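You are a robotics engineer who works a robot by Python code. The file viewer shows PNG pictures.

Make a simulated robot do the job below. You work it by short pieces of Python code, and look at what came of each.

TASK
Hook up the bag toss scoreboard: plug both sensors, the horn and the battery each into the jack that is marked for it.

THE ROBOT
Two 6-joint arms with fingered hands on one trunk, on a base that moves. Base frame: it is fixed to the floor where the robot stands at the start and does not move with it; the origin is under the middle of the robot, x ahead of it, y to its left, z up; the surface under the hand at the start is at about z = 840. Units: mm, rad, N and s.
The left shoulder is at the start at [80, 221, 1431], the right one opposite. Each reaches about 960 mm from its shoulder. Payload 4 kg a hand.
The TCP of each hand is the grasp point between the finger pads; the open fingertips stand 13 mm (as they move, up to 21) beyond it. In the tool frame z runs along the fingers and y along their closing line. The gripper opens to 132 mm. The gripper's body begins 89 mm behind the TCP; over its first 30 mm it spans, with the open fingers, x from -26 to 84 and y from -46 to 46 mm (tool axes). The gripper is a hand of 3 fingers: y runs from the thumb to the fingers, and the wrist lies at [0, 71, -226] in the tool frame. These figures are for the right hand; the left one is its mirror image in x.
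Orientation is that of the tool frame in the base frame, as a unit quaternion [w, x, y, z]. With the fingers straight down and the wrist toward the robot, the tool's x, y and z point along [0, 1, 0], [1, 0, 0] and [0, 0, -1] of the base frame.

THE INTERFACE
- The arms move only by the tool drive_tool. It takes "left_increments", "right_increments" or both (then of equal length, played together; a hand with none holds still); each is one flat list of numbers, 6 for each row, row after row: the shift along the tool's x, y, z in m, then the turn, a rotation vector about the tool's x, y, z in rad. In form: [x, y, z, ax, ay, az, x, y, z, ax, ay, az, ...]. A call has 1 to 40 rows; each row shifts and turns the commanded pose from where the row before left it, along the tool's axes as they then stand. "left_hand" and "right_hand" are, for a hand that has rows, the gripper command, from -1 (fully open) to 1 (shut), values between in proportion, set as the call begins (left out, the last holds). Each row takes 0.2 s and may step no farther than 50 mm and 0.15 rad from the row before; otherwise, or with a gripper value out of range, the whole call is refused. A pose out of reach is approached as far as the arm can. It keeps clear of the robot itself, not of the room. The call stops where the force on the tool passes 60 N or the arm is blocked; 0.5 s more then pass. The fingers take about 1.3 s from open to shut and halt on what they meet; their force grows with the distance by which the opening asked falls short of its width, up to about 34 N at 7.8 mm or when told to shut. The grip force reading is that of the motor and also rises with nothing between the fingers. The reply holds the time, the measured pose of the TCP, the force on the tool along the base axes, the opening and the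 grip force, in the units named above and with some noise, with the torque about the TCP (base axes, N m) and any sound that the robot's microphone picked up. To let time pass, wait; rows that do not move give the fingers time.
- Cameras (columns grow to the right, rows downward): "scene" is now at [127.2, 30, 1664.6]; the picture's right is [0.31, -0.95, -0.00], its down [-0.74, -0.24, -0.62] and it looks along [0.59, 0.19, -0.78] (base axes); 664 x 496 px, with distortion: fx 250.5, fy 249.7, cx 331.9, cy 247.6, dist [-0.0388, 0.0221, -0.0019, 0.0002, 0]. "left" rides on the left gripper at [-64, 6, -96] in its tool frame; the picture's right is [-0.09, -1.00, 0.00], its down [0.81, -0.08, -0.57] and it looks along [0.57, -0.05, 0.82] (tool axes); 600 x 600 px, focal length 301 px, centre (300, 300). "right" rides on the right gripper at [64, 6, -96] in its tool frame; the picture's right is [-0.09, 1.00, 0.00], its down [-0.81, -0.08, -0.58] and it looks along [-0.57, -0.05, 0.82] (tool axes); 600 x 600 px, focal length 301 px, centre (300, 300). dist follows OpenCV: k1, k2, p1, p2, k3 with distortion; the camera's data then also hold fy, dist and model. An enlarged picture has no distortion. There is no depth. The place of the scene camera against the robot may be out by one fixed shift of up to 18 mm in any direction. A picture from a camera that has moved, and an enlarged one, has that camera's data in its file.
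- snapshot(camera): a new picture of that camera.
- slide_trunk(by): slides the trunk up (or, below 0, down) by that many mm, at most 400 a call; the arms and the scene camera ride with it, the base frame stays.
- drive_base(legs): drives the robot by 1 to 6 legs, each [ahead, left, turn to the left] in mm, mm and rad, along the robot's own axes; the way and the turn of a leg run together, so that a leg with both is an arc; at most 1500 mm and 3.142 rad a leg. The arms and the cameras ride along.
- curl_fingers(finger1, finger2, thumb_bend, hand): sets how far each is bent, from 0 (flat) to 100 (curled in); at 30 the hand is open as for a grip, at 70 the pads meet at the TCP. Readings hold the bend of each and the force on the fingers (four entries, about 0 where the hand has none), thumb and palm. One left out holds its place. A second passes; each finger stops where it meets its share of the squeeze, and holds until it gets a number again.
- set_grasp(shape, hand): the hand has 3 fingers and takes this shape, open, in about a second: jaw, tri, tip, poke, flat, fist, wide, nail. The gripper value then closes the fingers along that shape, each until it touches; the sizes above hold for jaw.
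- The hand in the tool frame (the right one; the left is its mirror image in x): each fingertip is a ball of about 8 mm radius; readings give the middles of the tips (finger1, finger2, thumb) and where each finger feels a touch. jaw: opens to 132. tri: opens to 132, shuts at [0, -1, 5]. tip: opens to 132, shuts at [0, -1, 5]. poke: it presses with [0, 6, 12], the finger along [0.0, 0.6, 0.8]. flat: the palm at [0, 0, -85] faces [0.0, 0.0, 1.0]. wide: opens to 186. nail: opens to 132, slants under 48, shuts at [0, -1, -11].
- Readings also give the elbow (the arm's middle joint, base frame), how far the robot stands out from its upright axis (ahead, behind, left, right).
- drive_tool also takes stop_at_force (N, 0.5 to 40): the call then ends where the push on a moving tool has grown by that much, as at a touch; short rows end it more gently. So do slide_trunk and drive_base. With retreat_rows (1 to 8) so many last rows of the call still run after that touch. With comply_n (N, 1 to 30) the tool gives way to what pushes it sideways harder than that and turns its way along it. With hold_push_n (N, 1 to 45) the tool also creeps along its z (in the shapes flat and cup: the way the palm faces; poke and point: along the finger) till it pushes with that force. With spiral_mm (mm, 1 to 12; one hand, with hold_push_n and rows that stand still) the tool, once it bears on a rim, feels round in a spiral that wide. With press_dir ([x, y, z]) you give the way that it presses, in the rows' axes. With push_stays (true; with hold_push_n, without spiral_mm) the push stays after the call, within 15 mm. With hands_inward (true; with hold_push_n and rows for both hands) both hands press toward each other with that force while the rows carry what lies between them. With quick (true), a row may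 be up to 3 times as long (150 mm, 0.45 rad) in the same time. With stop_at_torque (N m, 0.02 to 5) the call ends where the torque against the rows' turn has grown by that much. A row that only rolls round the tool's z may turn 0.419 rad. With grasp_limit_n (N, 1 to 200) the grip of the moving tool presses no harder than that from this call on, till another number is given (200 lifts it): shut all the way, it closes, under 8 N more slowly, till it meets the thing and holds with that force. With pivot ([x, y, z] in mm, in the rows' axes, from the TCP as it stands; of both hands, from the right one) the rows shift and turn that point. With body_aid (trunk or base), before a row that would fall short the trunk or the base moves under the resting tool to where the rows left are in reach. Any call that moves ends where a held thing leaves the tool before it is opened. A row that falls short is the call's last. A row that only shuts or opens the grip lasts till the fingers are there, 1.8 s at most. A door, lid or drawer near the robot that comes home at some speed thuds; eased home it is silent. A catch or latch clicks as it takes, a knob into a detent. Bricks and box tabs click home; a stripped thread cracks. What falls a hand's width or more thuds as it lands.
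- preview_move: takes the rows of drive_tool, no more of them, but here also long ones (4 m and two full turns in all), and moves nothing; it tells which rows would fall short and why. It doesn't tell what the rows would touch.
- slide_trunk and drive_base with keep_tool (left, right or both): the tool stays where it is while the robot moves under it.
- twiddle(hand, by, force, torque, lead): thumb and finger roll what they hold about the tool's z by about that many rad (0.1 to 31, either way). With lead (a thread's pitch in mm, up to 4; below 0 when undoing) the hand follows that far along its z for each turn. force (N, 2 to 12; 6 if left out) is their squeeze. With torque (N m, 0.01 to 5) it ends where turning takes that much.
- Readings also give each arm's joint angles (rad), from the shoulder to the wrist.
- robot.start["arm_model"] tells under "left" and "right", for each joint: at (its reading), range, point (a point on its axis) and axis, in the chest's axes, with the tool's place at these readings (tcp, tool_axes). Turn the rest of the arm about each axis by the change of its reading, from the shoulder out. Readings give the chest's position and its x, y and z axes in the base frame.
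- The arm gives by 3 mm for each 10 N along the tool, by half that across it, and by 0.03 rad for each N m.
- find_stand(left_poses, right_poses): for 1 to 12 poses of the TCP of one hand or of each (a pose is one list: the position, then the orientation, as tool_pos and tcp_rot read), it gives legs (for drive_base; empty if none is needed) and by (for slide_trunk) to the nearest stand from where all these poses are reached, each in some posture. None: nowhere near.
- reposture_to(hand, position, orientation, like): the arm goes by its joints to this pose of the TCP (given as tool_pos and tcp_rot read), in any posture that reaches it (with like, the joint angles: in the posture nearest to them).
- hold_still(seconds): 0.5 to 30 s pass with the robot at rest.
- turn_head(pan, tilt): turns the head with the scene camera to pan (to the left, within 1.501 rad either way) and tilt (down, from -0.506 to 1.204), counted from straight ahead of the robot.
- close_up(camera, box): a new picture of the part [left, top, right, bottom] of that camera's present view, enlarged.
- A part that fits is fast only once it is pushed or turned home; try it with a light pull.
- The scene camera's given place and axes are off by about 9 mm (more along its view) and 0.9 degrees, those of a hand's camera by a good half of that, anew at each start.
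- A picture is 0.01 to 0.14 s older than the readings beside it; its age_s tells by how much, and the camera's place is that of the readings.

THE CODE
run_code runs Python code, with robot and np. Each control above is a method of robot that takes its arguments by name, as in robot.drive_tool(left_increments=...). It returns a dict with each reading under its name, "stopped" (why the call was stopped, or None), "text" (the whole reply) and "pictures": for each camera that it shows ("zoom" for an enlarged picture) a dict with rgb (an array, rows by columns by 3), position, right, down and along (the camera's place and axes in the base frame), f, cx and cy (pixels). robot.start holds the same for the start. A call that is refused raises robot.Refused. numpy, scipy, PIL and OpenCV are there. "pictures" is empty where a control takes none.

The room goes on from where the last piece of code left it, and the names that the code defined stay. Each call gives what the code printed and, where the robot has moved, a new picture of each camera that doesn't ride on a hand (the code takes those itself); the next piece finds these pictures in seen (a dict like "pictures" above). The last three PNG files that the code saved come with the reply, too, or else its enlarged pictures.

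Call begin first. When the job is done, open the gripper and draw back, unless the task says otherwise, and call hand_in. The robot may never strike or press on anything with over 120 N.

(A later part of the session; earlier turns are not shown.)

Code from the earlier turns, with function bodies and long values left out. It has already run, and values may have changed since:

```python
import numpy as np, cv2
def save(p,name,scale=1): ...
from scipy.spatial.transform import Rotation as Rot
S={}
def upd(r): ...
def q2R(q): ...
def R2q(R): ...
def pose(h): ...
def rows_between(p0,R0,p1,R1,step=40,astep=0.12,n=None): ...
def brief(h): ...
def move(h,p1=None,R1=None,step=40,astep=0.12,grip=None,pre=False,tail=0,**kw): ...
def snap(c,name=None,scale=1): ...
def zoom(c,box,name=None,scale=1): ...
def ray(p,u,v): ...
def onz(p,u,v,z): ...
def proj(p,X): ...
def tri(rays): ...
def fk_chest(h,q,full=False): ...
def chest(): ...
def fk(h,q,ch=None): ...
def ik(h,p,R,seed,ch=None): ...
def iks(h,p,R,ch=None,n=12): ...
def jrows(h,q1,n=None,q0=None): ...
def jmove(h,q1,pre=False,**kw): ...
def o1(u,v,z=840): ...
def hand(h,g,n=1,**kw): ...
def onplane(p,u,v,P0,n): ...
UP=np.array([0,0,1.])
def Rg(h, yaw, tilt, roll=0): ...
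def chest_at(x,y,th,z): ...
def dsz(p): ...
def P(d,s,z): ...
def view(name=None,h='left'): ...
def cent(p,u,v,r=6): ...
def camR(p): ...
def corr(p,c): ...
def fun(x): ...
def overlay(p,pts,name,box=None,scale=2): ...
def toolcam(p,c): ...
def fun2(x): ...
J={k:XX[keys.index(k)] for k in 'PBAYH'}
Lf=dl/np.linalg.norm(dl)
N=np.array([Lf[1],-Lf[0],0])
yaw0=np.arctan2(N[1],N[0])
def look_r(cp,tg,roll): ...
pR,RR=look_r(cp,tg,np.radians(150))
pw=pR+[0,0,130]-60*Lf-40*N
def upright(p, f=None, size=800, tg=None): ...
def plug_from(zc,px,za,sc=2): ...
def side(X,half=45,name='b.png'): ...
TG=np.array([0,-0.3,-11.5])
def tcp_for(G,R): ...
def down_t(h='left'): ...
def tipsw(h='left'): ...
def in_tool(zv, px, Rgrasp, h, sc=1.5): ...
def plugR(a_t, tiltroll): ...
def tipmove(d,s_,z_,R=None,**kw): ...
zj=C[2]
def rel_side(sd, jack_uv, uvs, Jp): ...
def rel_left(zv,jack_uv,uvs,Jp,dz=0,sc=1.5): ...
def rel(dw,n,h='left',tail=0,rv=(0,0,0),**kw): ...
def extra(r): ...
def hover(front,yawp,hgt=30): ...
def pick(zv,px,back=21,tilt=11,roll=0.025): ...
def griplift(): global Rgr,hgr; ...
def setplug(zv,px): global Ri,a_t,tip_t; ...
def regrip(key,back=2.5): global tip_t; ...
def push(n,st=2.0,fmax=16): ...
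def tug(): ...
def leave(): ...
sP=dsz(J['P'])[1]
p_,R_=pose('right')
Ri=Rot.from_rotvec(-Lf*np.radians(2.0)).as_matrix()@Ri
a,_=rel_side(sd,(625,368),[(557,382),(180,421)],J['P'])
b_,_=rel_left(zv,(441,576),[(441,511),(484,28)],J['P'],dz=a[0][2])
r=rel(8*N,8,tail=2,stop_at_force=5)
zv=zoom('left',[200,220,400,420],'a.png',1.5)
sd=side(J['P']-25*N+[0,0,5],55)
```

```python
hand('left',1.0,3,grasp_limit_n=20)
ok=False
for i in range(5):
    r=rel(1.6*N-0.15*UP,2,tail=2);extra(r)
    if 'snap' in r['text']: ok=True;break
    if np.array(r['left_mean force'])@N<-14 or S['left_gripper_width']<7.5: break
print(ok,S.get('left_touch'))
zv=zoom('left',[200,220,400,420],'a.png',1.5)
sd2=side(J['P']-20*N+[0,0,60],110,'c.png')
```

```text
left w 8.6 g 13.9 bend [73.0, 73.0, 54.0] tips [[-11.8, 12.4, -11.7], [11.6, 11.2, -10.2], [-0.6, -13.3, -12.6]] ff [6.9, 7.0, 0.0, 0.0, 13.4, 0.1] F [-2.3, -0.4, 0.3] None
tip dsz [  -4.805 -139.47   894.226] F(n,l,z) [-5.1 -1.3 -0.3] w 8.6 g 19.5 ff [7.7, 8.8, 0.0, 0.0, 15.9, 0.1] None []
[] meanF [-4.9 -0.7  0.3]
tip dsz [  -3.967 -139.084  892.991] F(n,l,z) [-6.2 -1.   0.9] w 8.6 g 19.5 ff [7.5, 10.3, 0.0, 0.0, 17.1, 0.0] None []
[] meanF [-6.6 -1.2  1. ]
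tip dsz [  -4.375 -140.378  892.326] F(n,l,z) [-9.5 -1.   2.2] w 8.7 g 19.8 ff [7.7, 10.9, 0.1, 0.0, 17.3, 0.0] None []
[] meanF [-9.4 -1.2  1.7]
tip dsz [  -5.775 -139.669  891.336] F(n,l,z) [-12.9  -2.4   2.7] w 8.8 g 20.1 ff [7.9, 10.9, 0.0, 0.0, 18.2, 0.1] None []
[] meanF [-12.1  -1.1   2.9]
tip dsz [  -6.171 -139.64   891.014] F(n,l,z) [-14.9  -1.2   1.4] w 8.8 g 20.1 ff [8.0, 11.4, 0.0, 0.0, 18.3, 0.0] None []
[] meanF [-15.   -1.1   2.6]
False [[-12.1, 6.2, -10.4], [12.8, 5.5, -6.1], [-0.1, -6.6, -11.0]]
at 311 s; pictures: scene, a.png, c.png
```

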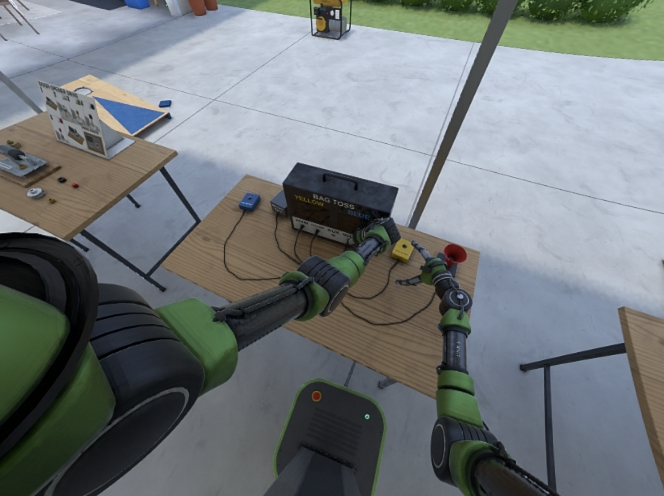

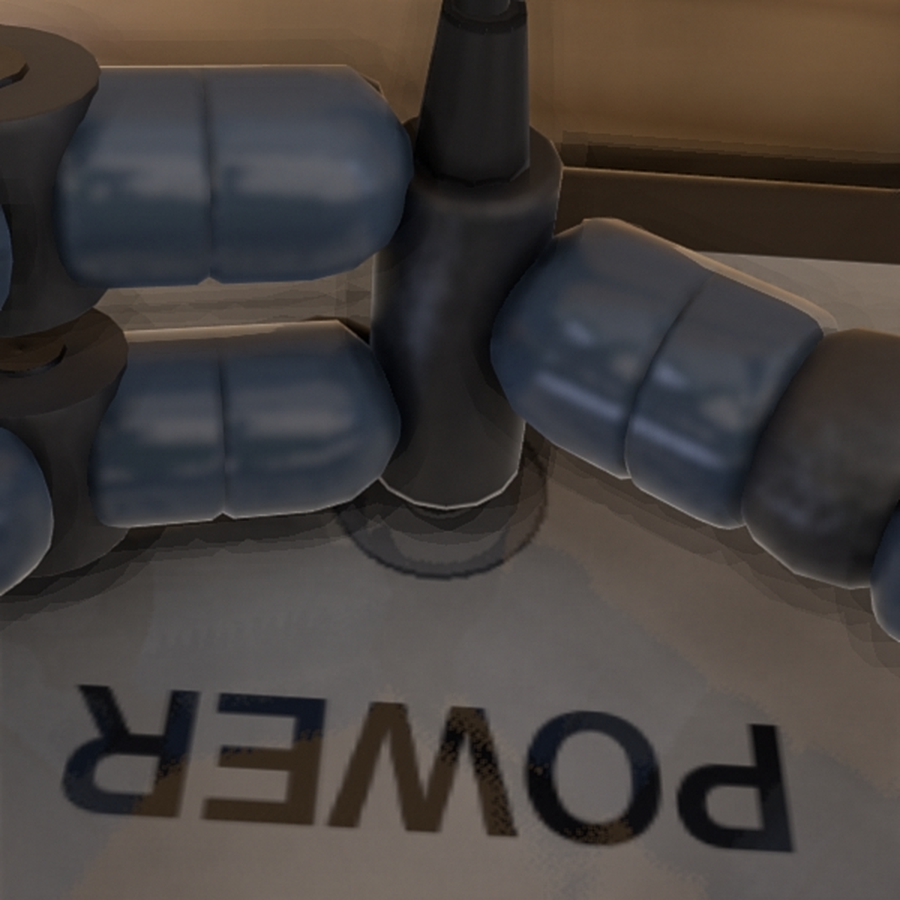

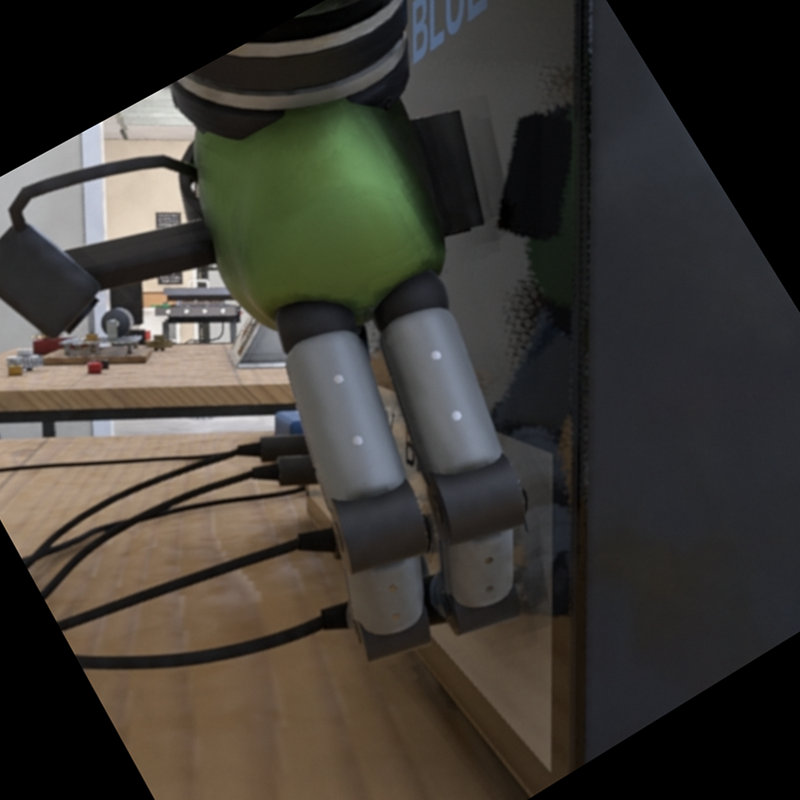

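```python
r=rel(-5.5*N+0.7*UP,4,tail=3);extra(r);brief('left')
zv=zoom('left',[200,200,400,400],'a.png',1.5)
sd=side(J['P']-25*N+[0,0,5],55)
```

```text
tip dsz [  -5.684 -139.622  892.624] F(n,l,z) [-4.  -0.8  1.1] w 8.6 g 20.0 ff [7.4, 9.4, 0.1, 0.0, 16.8, 0.0] None []
[] meanF [-4.5 -1.   0.6]
left t 312.1 pos [858.  114.5 882.6] x [0.926 0.306 0.223] y [ 0.31  -0.951  0.018] z [ 0.217  0.053 -0.975] F [-3.5, -2.1, 1.1] T [0.03, -0.06, -0.06] w 8.6 g 20.0 stop None
at 312 s; pictures: scene, a.png, b.png
```

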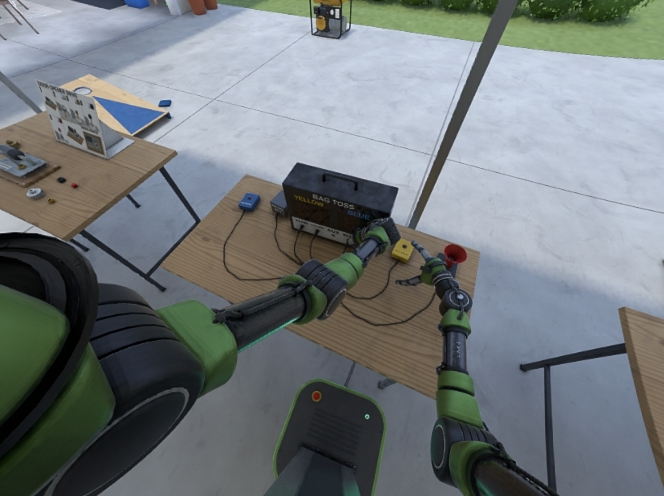

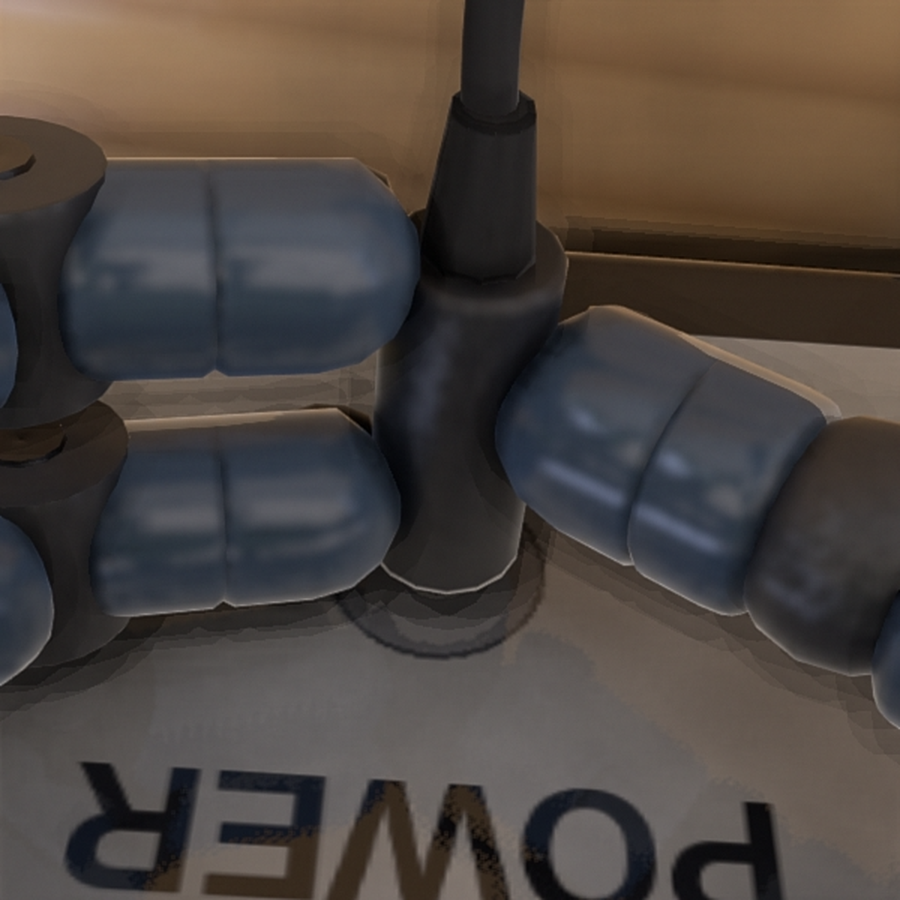

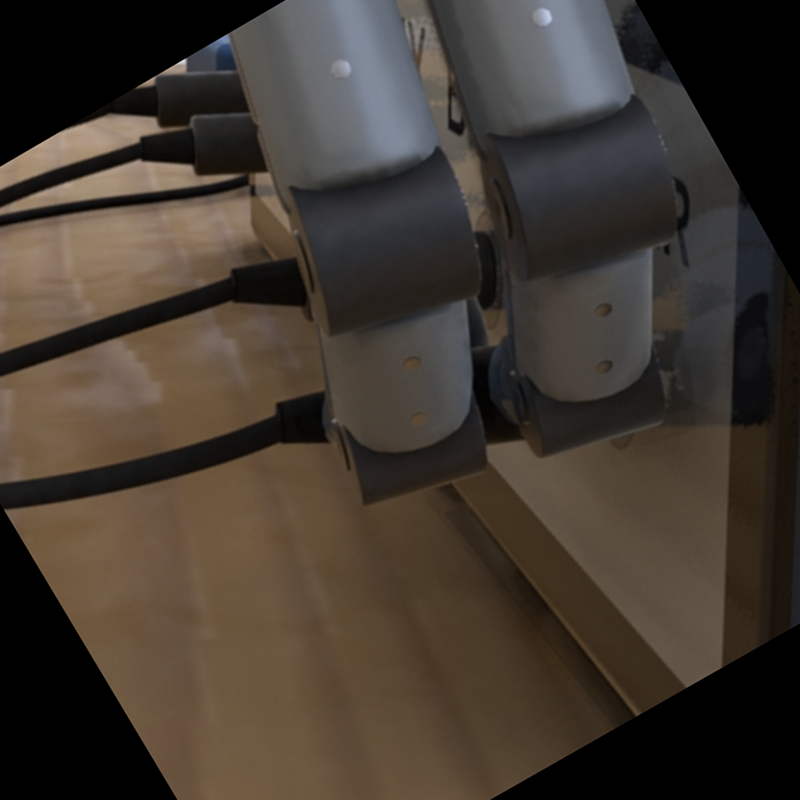

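```python
a,_=rel_side(sd,(615,376),[(279,422)],J['P']);print(a)
hand('left',1.0,3,grasp_limit_n=9)
r=rel(2.6*UP-0.5*N,4,tail=3);extra(r)
zv=zoom('left',[200,200,400,400],'a.png',1.5)
sd=side(J['P']-25*N+[0,0,5],55)
```

```text
[array([47.24 , -0.   , -3.555])]
left w 8.1 g 9.7 bend [73.0, 73.0, 54.0] tips [[-11.9, 10.9, -11.7], [12.5, 11.4, -11.0], [-0.5, -13.9, -12.5]] ff [3.8, 5.5, 0.0, 0.0, 9.4, 0.0] F [-4.6, -2.7, 1.2] None
tip dsz [  -5.401 -138.986  896.671] F(n,l,z) [-1.5 -0.  -0.1] w 8.0 g 5.6 ff [2.0, 3.1, 0.0, 0.0, 5.0, 0.0] None []
[] meanF [-1.2 -0.3 -0.1]
at 315 s; pictures: scene, a.png, b.png
```

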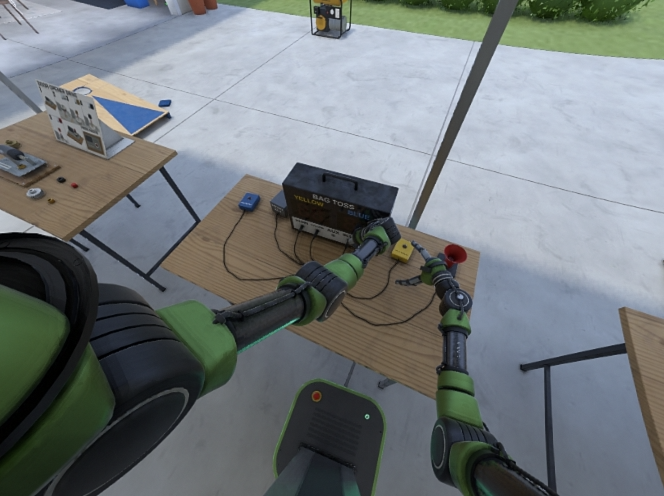

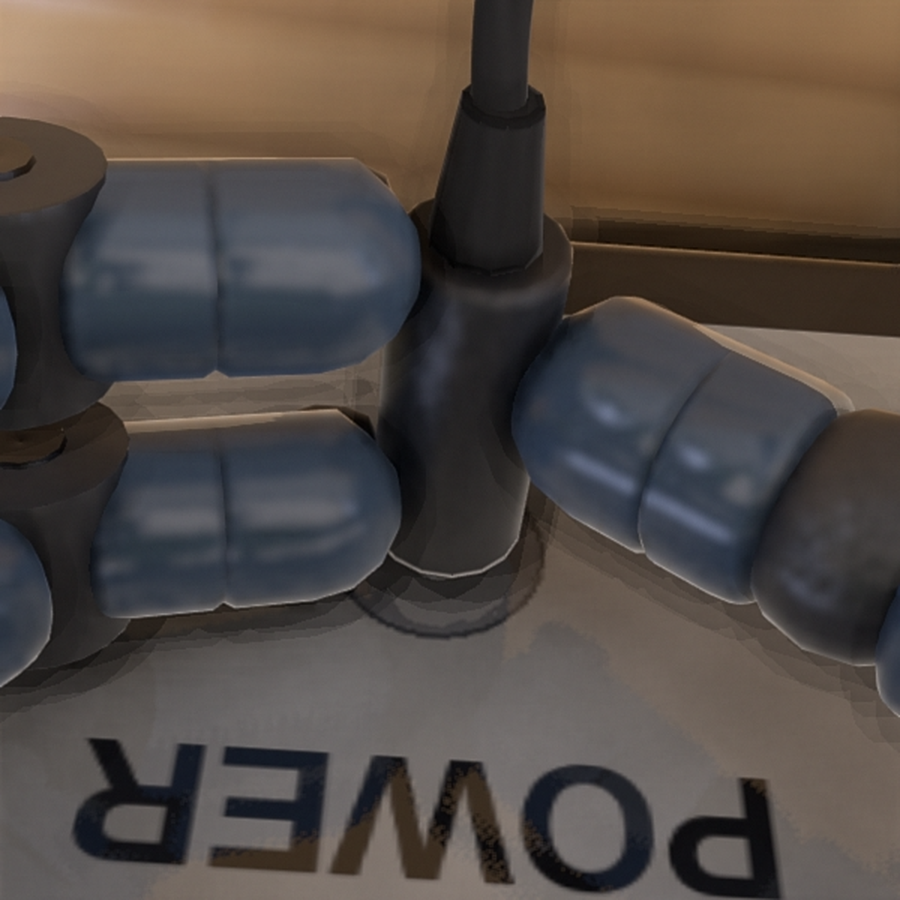

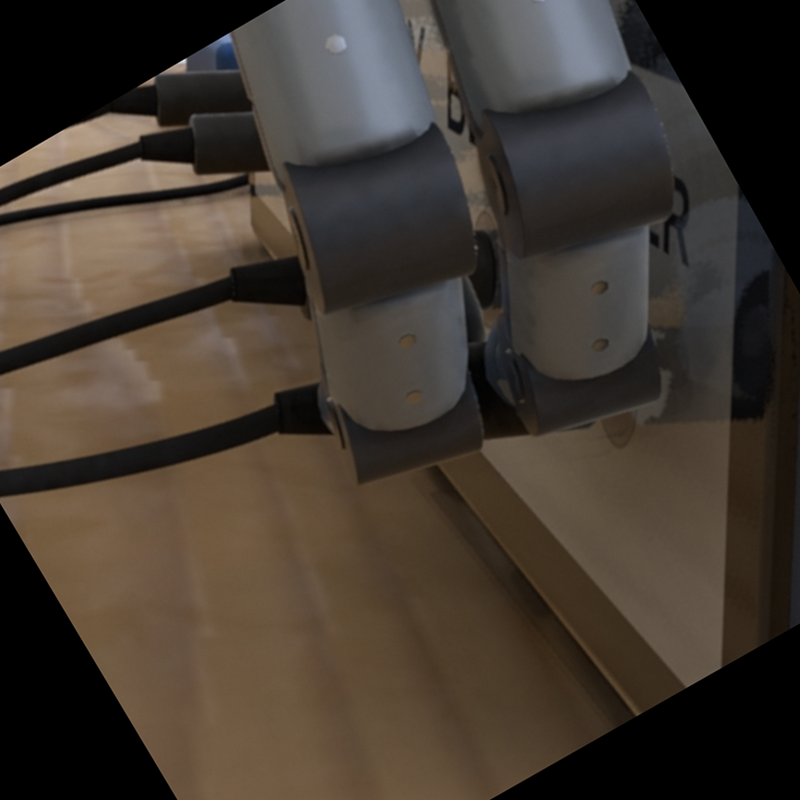

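```python
p_,R_=pose('left');Gm=dsz(p_+R_@TG);print(Gm)
hand('left',0.74,1)
zv=zoom('left',[200,200,400,400],'a.png',1.5)
sd=side(J['P']-25*N+[0,0,5],55)
```

```text
[  24.578 -139.672  897.909]
left w 17.1 g 0.1 bend [71.0, 71.0, 50.0] tips [[-12.3, 16.6, -11.4], [11.8, 16.1, -11.3], [0.2, -17.4, -11.6]] ff [0.1, 0.0, 0.0, 0.1, 0.1, 0.0] F [0.3, -0.2, -0.2] None
at 316 s; pictures: scene, a.png, b.png
```

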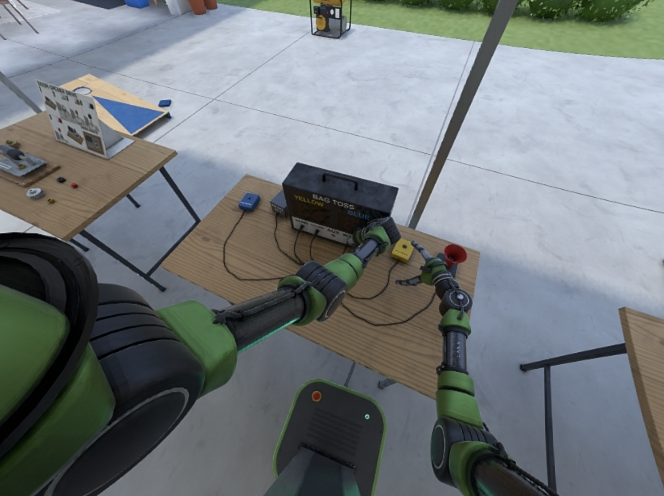

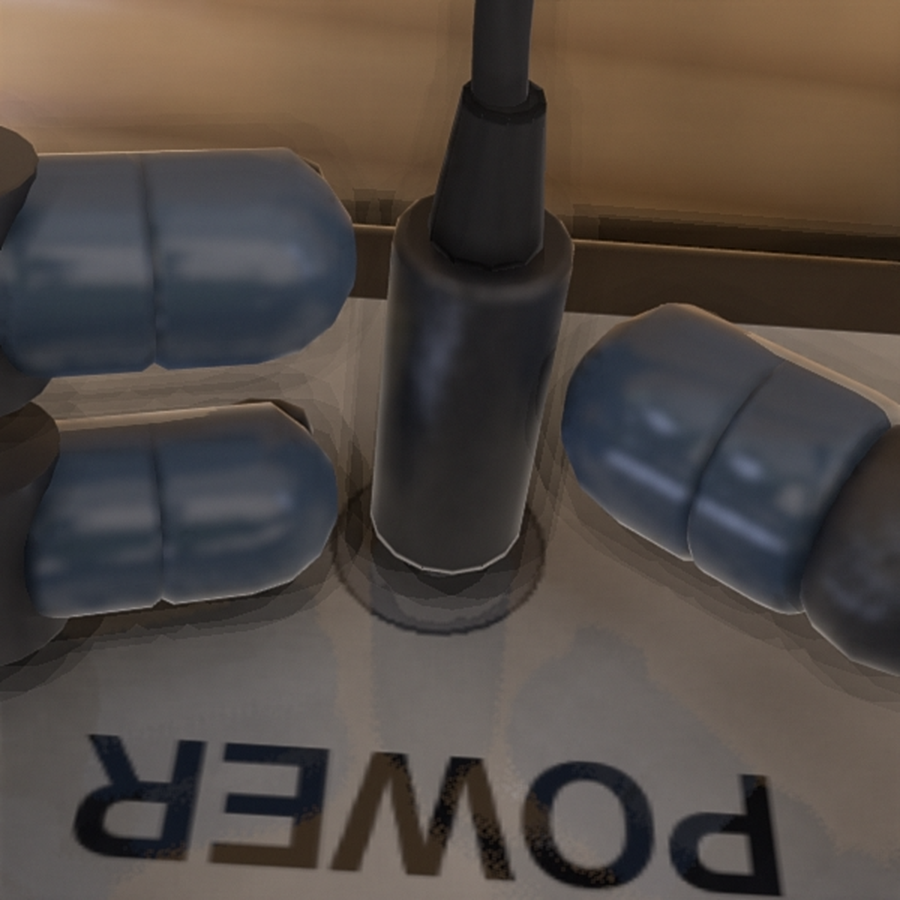

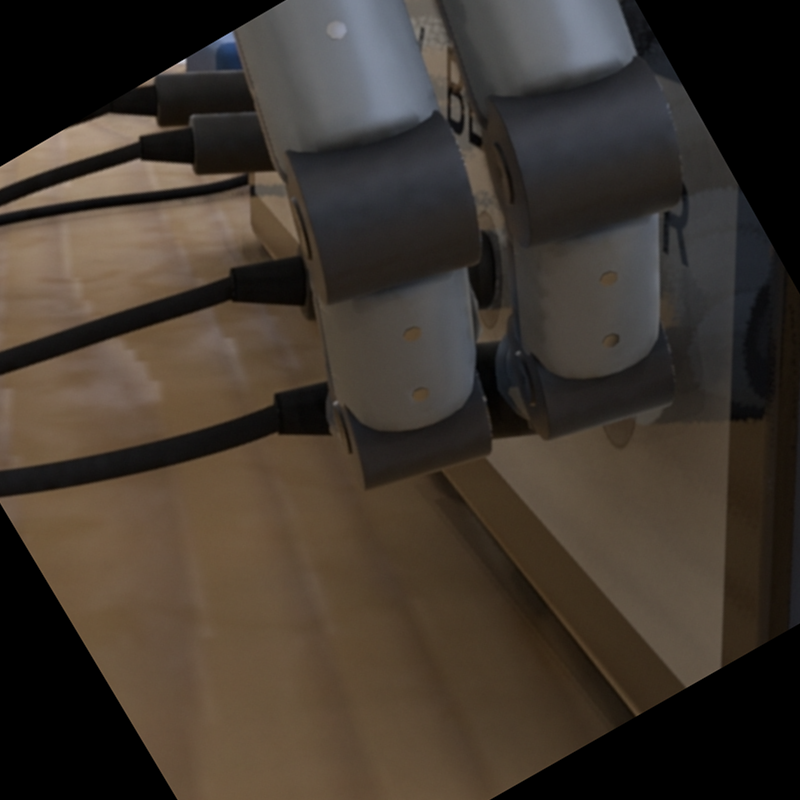

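```python
hand('left',0.66,1)
p_,R_=pose('left');Gm=dsz(p_+R_@TG);print(Gm)
Rn=Rg('left',yaw0,np.radians(18),0.0)
move('left',P(29.0,sP+0.7,zj-1.0)-Rn@TG,Rn,astep=0.04,tail=2,stop_at_force=4)
tip_t=TG.copy();p_,R_=pose('left');print(dsz(p_+R_@TG))
zv=zoom('left',[200,220,400,420],'a.png',1.5)
sd=side(J['P']-25*N+[0,0,5],55)
```

```text
left w 21.7 g 0.0 bend [69.0, 69.0, 48.0] tips [[-11.7, 19.4, -10.1], [11.8, 18.4, -11.5], [-0.4, -19.7, -12.4]] ff [0.1, 0.0, 0.1, 0.1, 0.0, 0.1] F [-0.6, -0.4, 0.0] None
[  24.484 -139.706  898.009]
left t 317.5 pos [856.  113.5 880. ] x [0.896 0.321 0.306] y [ 0.337 -0.942  0.003] z [ 0.289  0.1   -0.952] F [0.0, -0.5, -0.2] T [-0.02, 0.01, 0.0] w 22.4 g 0.0 stop None
[  27.494 -140.812  890.946]
at 318 s; pictures: scene, a.png, b.png
```

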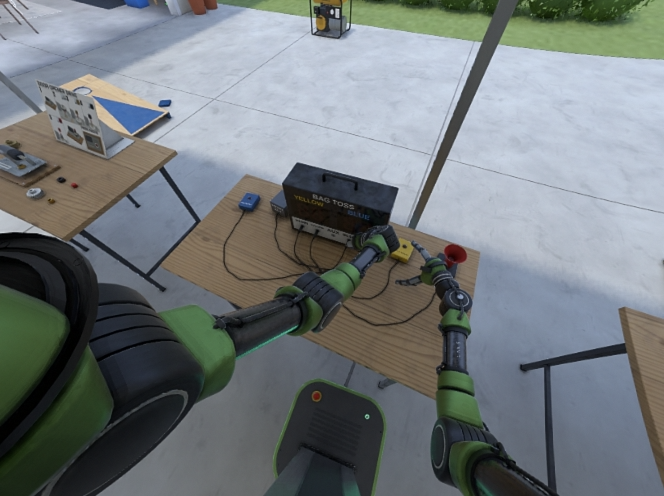

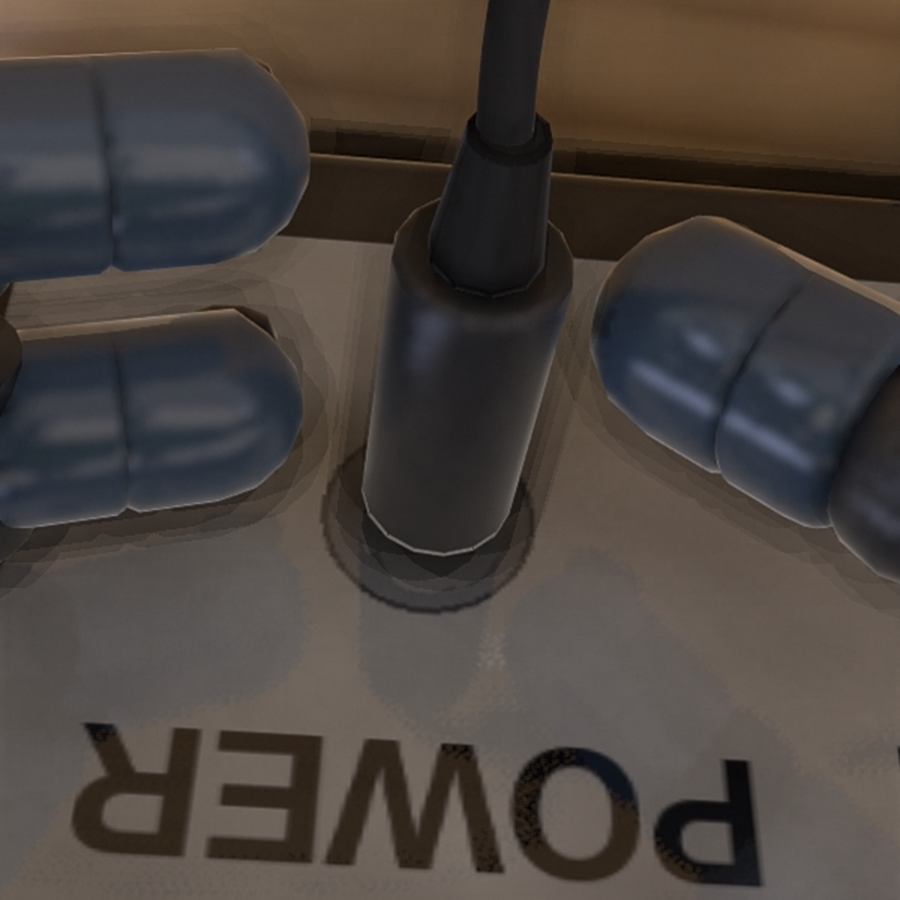

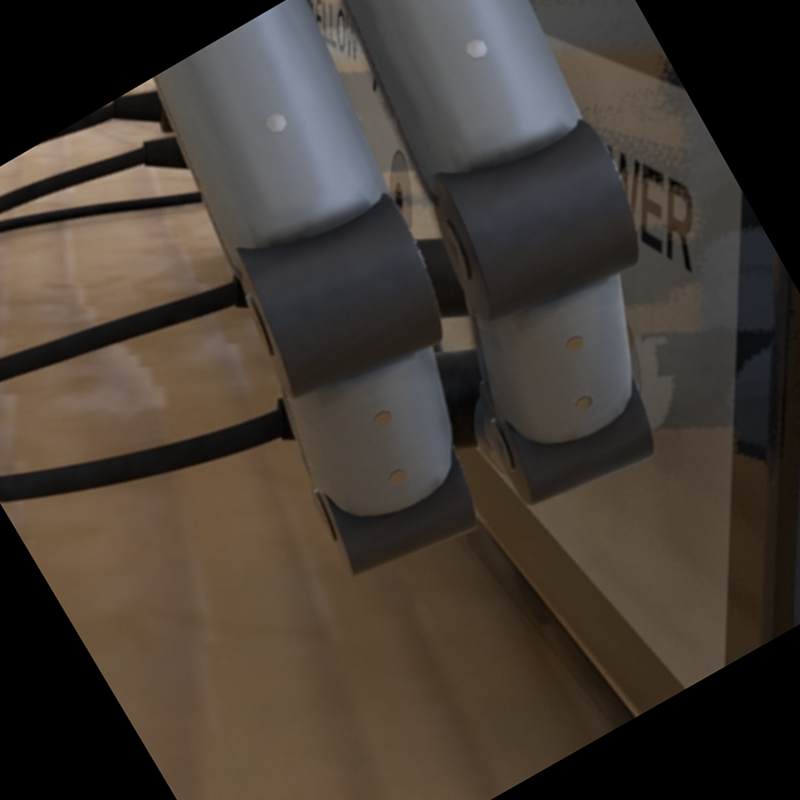

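```python
r=rel(0.7*UP+0.6*Lf,1,tail=1)
hand('left',1.0,4,grasp_limit_n=22)
r=rel(1.0*UP-0.5*Lf,1,tail=3);extra(r)
z0=zoom('left',[200,220,400,420],'c.png',1.0)
ok=False
for i in range(7):
    p_,R_=pose('left');dz=np.clip((zj+0.2)-(p_+R_@TG)[2],-0.3,0.6)
    r=rel(1.7*N+dz*UP,2,tail=2);extra(r)
    if 'snap' in r['text']: ok=True;break
    if np.array(r['left_mean force'])@N<-16: break
print(ok)
zv=zoom('left',[200,220,400,420],'a.png',1.5)
sd=side(J['P']-25*N+[0,0,5],55)
```

```text
tip dsz [  29.338 -138.244  891.046] F(n,l,z) [0.8 0.  0. ] w 22.4 g 0.0 ff [0.0, 0.0, 0.0, 0.1, 0.1, 0.0] None []
left w 8.2 g 17.8 bend [74.0, 72.0, 55.0] tips [[-12.4, 9.5, -10.7], [11.9, 13.6, -10.9], [0.6, -12.1, -13.5]] ff [6.5, 8.1, 0.0, 0.0, 14.3, 0.1] F [0.7, -1.5, 0.3] None
tip dsz [  29.875 -139.216  892.853] F(n,l,z) [-2.1 -0.1 -0.1] w 8.2 g 22.1 ff [9.1, 9.8, 0.0, 0.0, 18.9, 0.0] None []
[] meanF [-2.7 -0.3 -0.9]
tip dsz [  29.78  -139.25   892.953] F(n,l,z) [-6.3 -0.8 -0.9] w 8.2 g 21.7 ff [9.7, 9.8, 0.1, 0.0, 19.0, 0.0] None []
[] meanF [-4.9 -0.4 -0.7]
tip dsz [  28.997 -139.465  891.453] F(n,l,z) [-7.4 -0.  -1.1] w 8.4 g 22.2 ff [10.5, 10.5, 0.1, 0.1, 20.1, 0.1] None []
[] meanF [-7.9 -0.9 -0.2]
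tip dsz [  28.835 -139.582  891.754] F(n,l,z) [-10.5  -0.8   0.2] w 8.2 g 21.5 ff [10.6, 10.6, 0.1, 0.0, 19.8, 0.0] None []
[] meanF [-9.7 -0.7 -0.1]
tip dsz [  25.717 -140.743  891.859] F(n,l,z) [-8.3 -0.  -1. ] w 8.1 g 21.9 ff [10.2, 10.0, 0.1, 0.0, 19.7, 0.0] None ['heard: snap']
['heard: snap'] meanF [-9.5 -0.  -0.8]
True
at 324 s; pictures: scene, c.png, a.png, b.png
```

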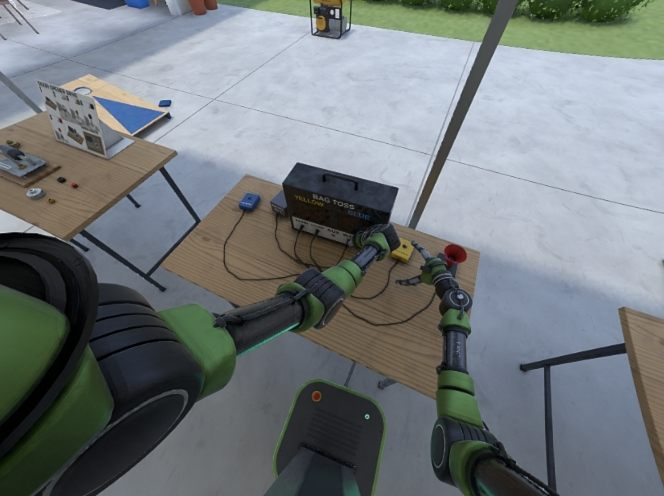

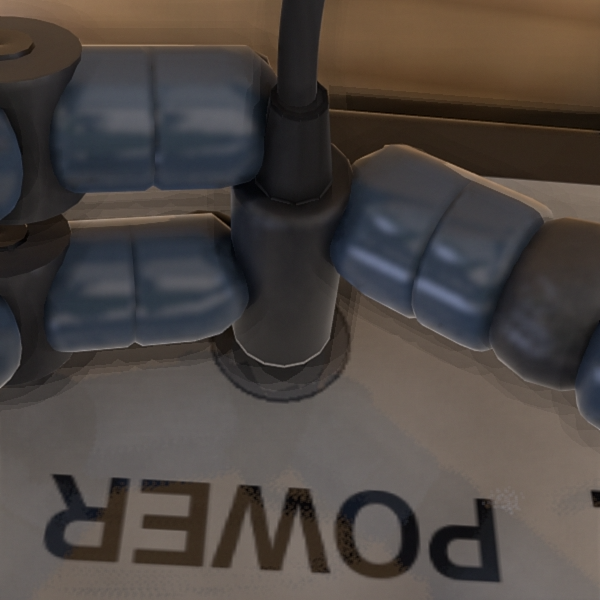

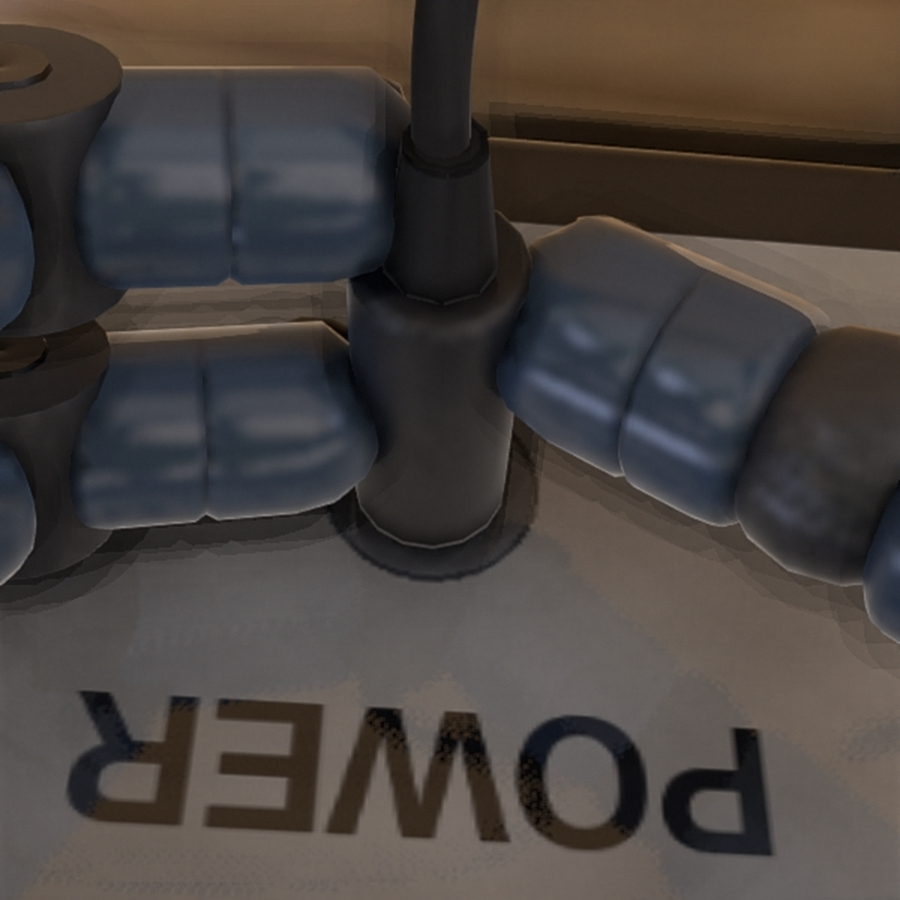

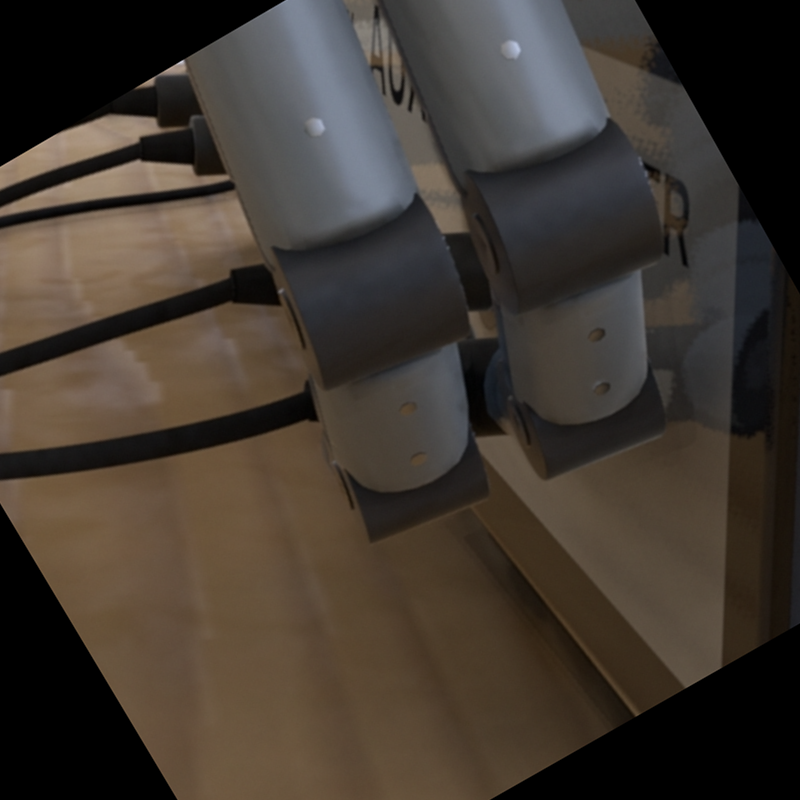

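```python
for i in range(3):
    r=rel(1.2*N+0.2*UP,1,tail=3);extra(r)
    if np.array(r['left_mean force'])@N<-12: break
r=rel(-3*N-0.4*UP,2,tail=2);extra(r)
for i in range(7):
    if np.array(r['left_mean force'])@N>1.5: break
    r=rel(-1.0*N,1,tail=3);extra(r)
r=rel(1.0*N,1,tail=2);extra(r)
hand('left',0.66,2)
rel(-6*N+45*UP,4,tail=1)
rel(-70*N+25*UP,4,tail=1)
sd=side(J['P']-22*N+30*Lf+[0,0,0],55)
zv=snap('left','a.png',1.5)
```

```text
tip dsz [  25.491 -140.715  892.26 ] F(n,l,z) [-11.1   0.   -0.9] w 8.1 g 21.8 ff [10.5, 10.1, 0.0, 0.0, 19.4, 0.1] None []
[] meanF [-9.7 -0.5 -1.5]
tip dsz [  25.333 -140.561  891.759] F(n,l,z) [-10.4  -0.9  -0.4] w 8.1 g 21.8 ff [10.7, 10.4, 0.0, 0.0, 19.6, 0.0] None []
[] meanF [-9.8 -0.8 -0.4]
tip dsz [  25.124 -140.654  891.766] F(n,l,z) [-13.6  -0.6  -1.7] w 8.1 g 22.2 ff [11.5, 10.5, 0.0, 0.1, 20.2, 0.1] None []
[] meanF [-13.   -0.3  -0.8]
tip dsz [  25.333 -140.561  891.959] F(n,l,z) [-8.8 -0.3 -2.5] w 8.0 g 22.0 ff [10.5, 10.4, 0.1, 0.0, 19.9, 0.0] None []
[] meanF [-9.1  0.5 -2.1]
tip dsz [  25.475 -140.592  891.753] F(n,l,z) [-5.1 -1.4 -1.5] w 8.2 g 21.4 ff [10.0, 11.3, 0.1, 0.0, 20.2, 0.1] None []
[] meanF [-6.1 -0.5 -1. ]
tip dsz [  25.591 -140.554  891.746] F(n,l,z) [-1.9  0.8 -0.9] w 8.1 g 21.8 ff [9.3, 11.2, 0.0, 0.1, 20.1, 0.0] None []
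[] meanF [-3.8 -0.4 -0.5]
tip dsz [  25.768 -140.811  892.352] F(n,l,z) [-1.1  1.9 -3.4] w 8.0 g 22.6 ff [8.6, 10.4, 0.0, 0.0, 19.8, 0.0] None []
[] meanF [-1.5  0.9 -3.1]
tip dsz [  25.337 -140.192  892.754] F(n,l,z) [-0.7 -0.5 -2.4] w 8.0 g 21.9 ff [8.6, 10.8, 0.1, 0.0, 19.4, 0.1] None []
[] meanF [-1.4  0.2 -2.7]
tip dsz [  25.619 -140.092  893.154] F(n,l,z) [ 2.4 -0.8 -2.3] w 8.0 g 22.1 ff [8.0, 11.2, 0.0, 0.0, 18.7, 0.0] None []
[] meanF [ 1.6 -0.1 -2.8]
tip dsz [  25.525 -140.125  892.954] F(n,l,z) [ 1.8 -1.3  1. ] w 8.0 g 21.7 ff [8.3, 11.3, 0.0, 0.0, 18.8, 0.0] None []
[] meanF [ 0.6 -0.4 -0.5]
left w 23.5 g 0.0 bend [69.0, 69.0, 48.0] tips [[-12.2, 18.7, -11.6], [12.8, 19.0, -10.5], [0.1, -21.5, -11.8]] ff [0.0, 0.0, 0.1, 0.0, 0.0, 0.0] F [-0.3, -0.4, -0.1] None
tip dsz [  33.006 -139.079  937.852] F(n,l,z) [-0.2  0.1  0.1] w 23.6 g 0.1 ff [0.0, 0.0, 0.1, 0.0, 0.0, 0.1] None []
tip dsz [ 103.147 -138.909  963.545] F(n,l,z) [ 0.2 -0.6  0.4] w 23.6 g 0.2 ff [0.0, 0.0, 0.0, 0.0, 0.1, 0.0] None []
at 337 s; pictures: scene, b.png, a.png
```

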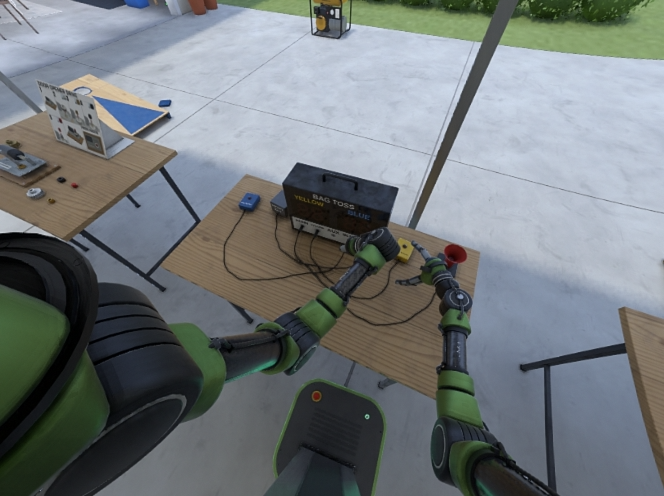

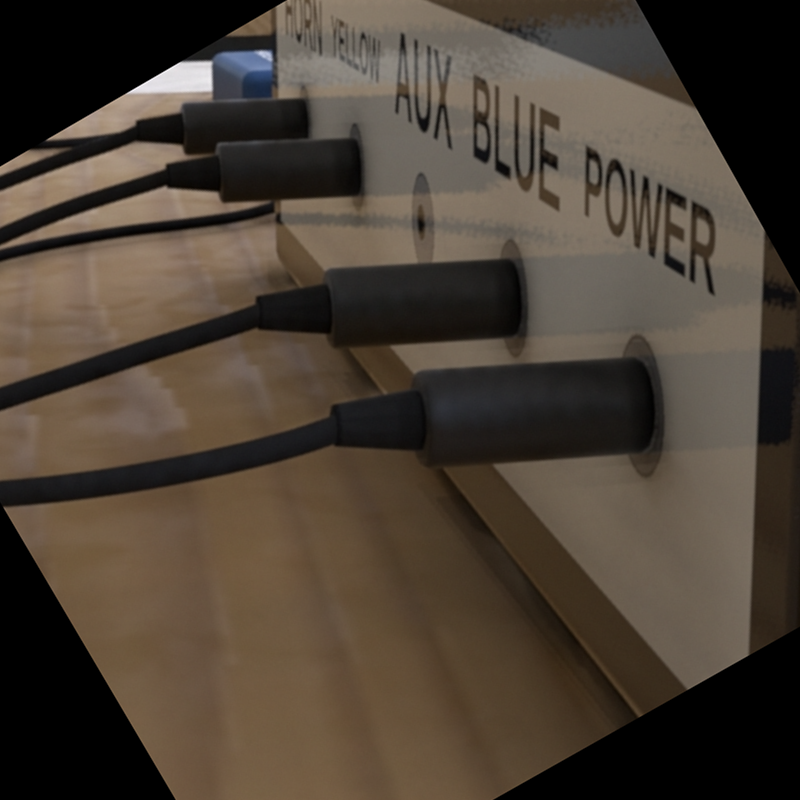

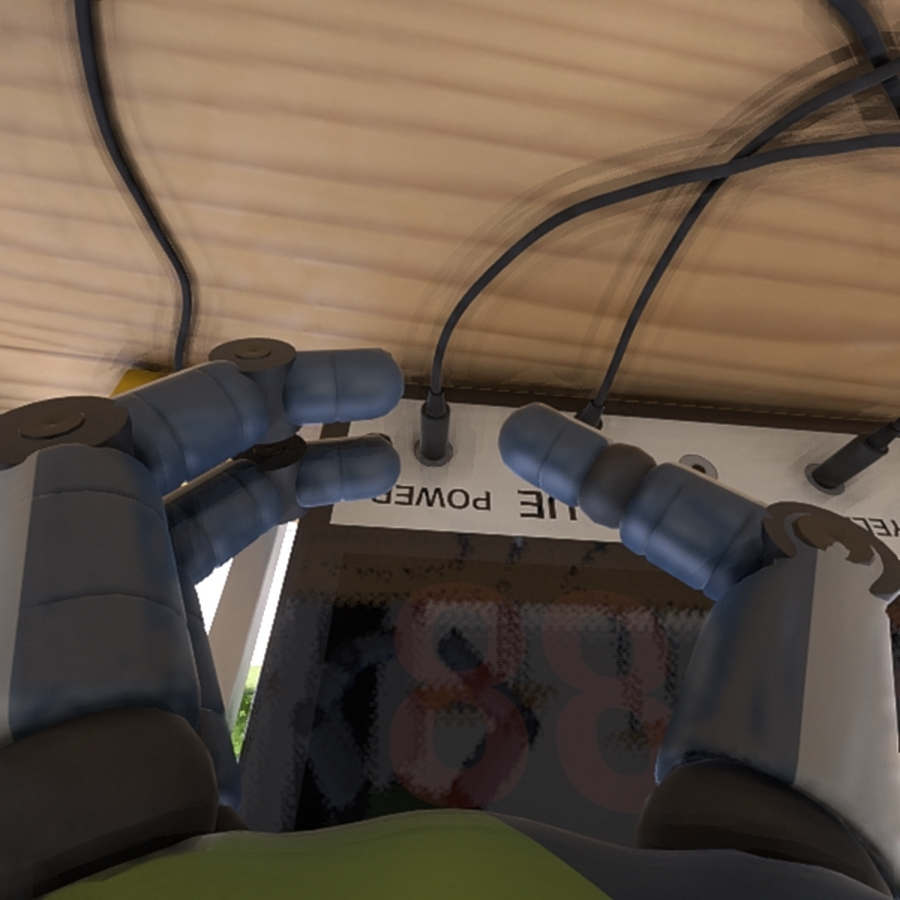

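```python
p_,R_=pose('right');move('right',p_-80*N+20*UP,R_,step=25)
move('right',pw-40*N,RR,step=30)
Rv=Rg('left',yaw0,np.radians(14),0)
move('left',P(200,-40,1010),Rv,step=30)
upd(robot.set_grasp(shape='jaw',hand='left'));hand('left',-1,1)
zv=snap('left','a.png',1.5)
move('left',P(300,380,1040),Rv,step=35)
upd(robot.hold_still(seconds=3))
z2=zoom('scene',[200,160,490,380],'b.png',1.6)
z3=zoom('scene',[285,205,385,280],'c.png',1.4)
```

```text
right t 338.6 pos [799.5 -84.4 973.1] x [ 0.572 -0.622 -0.535] y [-0.797 -0.267 -0.542] z [ 0.194  0.736 -0.649] F [0.0, -0.2, -0.4] T [0.01, 0.03, 0.0] w 132.0 g 0.0 stop None
right t 340.1 pos [ 773.5 -159.6 1079.4] x [ 0.572 -0.622 -0.535] y [-0.797 -0.267 -0.542] z [ 0.194  0.736 -0.649] F [-0.8, -0.7, 0.5] T [-0.02, 0.03, 0.0] w 132.0 g 0.0 stop None
left t 342.0 pos [ 656.9  148.7 1012.1] x [0.913 0.325 0.247] y [ 0.335 -0.942  0.002] z [ 0.234  0.081 -0.969] F [-0.4, 0.0, -0.1] T [0.02, 0.01, 0.04] w 23.6 g 0.0 stop None
left w 131.3 g 0.0 bend [30.0, 30.0, 30.0] tips [[-12.7, 73.6, 5.0], [12.4, 73.6, 5.1], [0.6, -75.2, 3.9]] ff [0.0, 0.1, 0.1, 0.0, 0.0, 0.0] F [0.2, -0.7, 0.5] None
left t 346.9 pos [ 422.8  511.4 1037.6] x [0.915 0.322 0.241] y [ 0.331 -0.943  0.003] z [ 0.229  0.077 -0.97 ] F [0.5, 0.2, -0.8] T [-0.01, 0.02, 0.01] w 131.4 g 0.1 stop None
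at 350 s; pictures: scene, a.png, b.png, c.png
```

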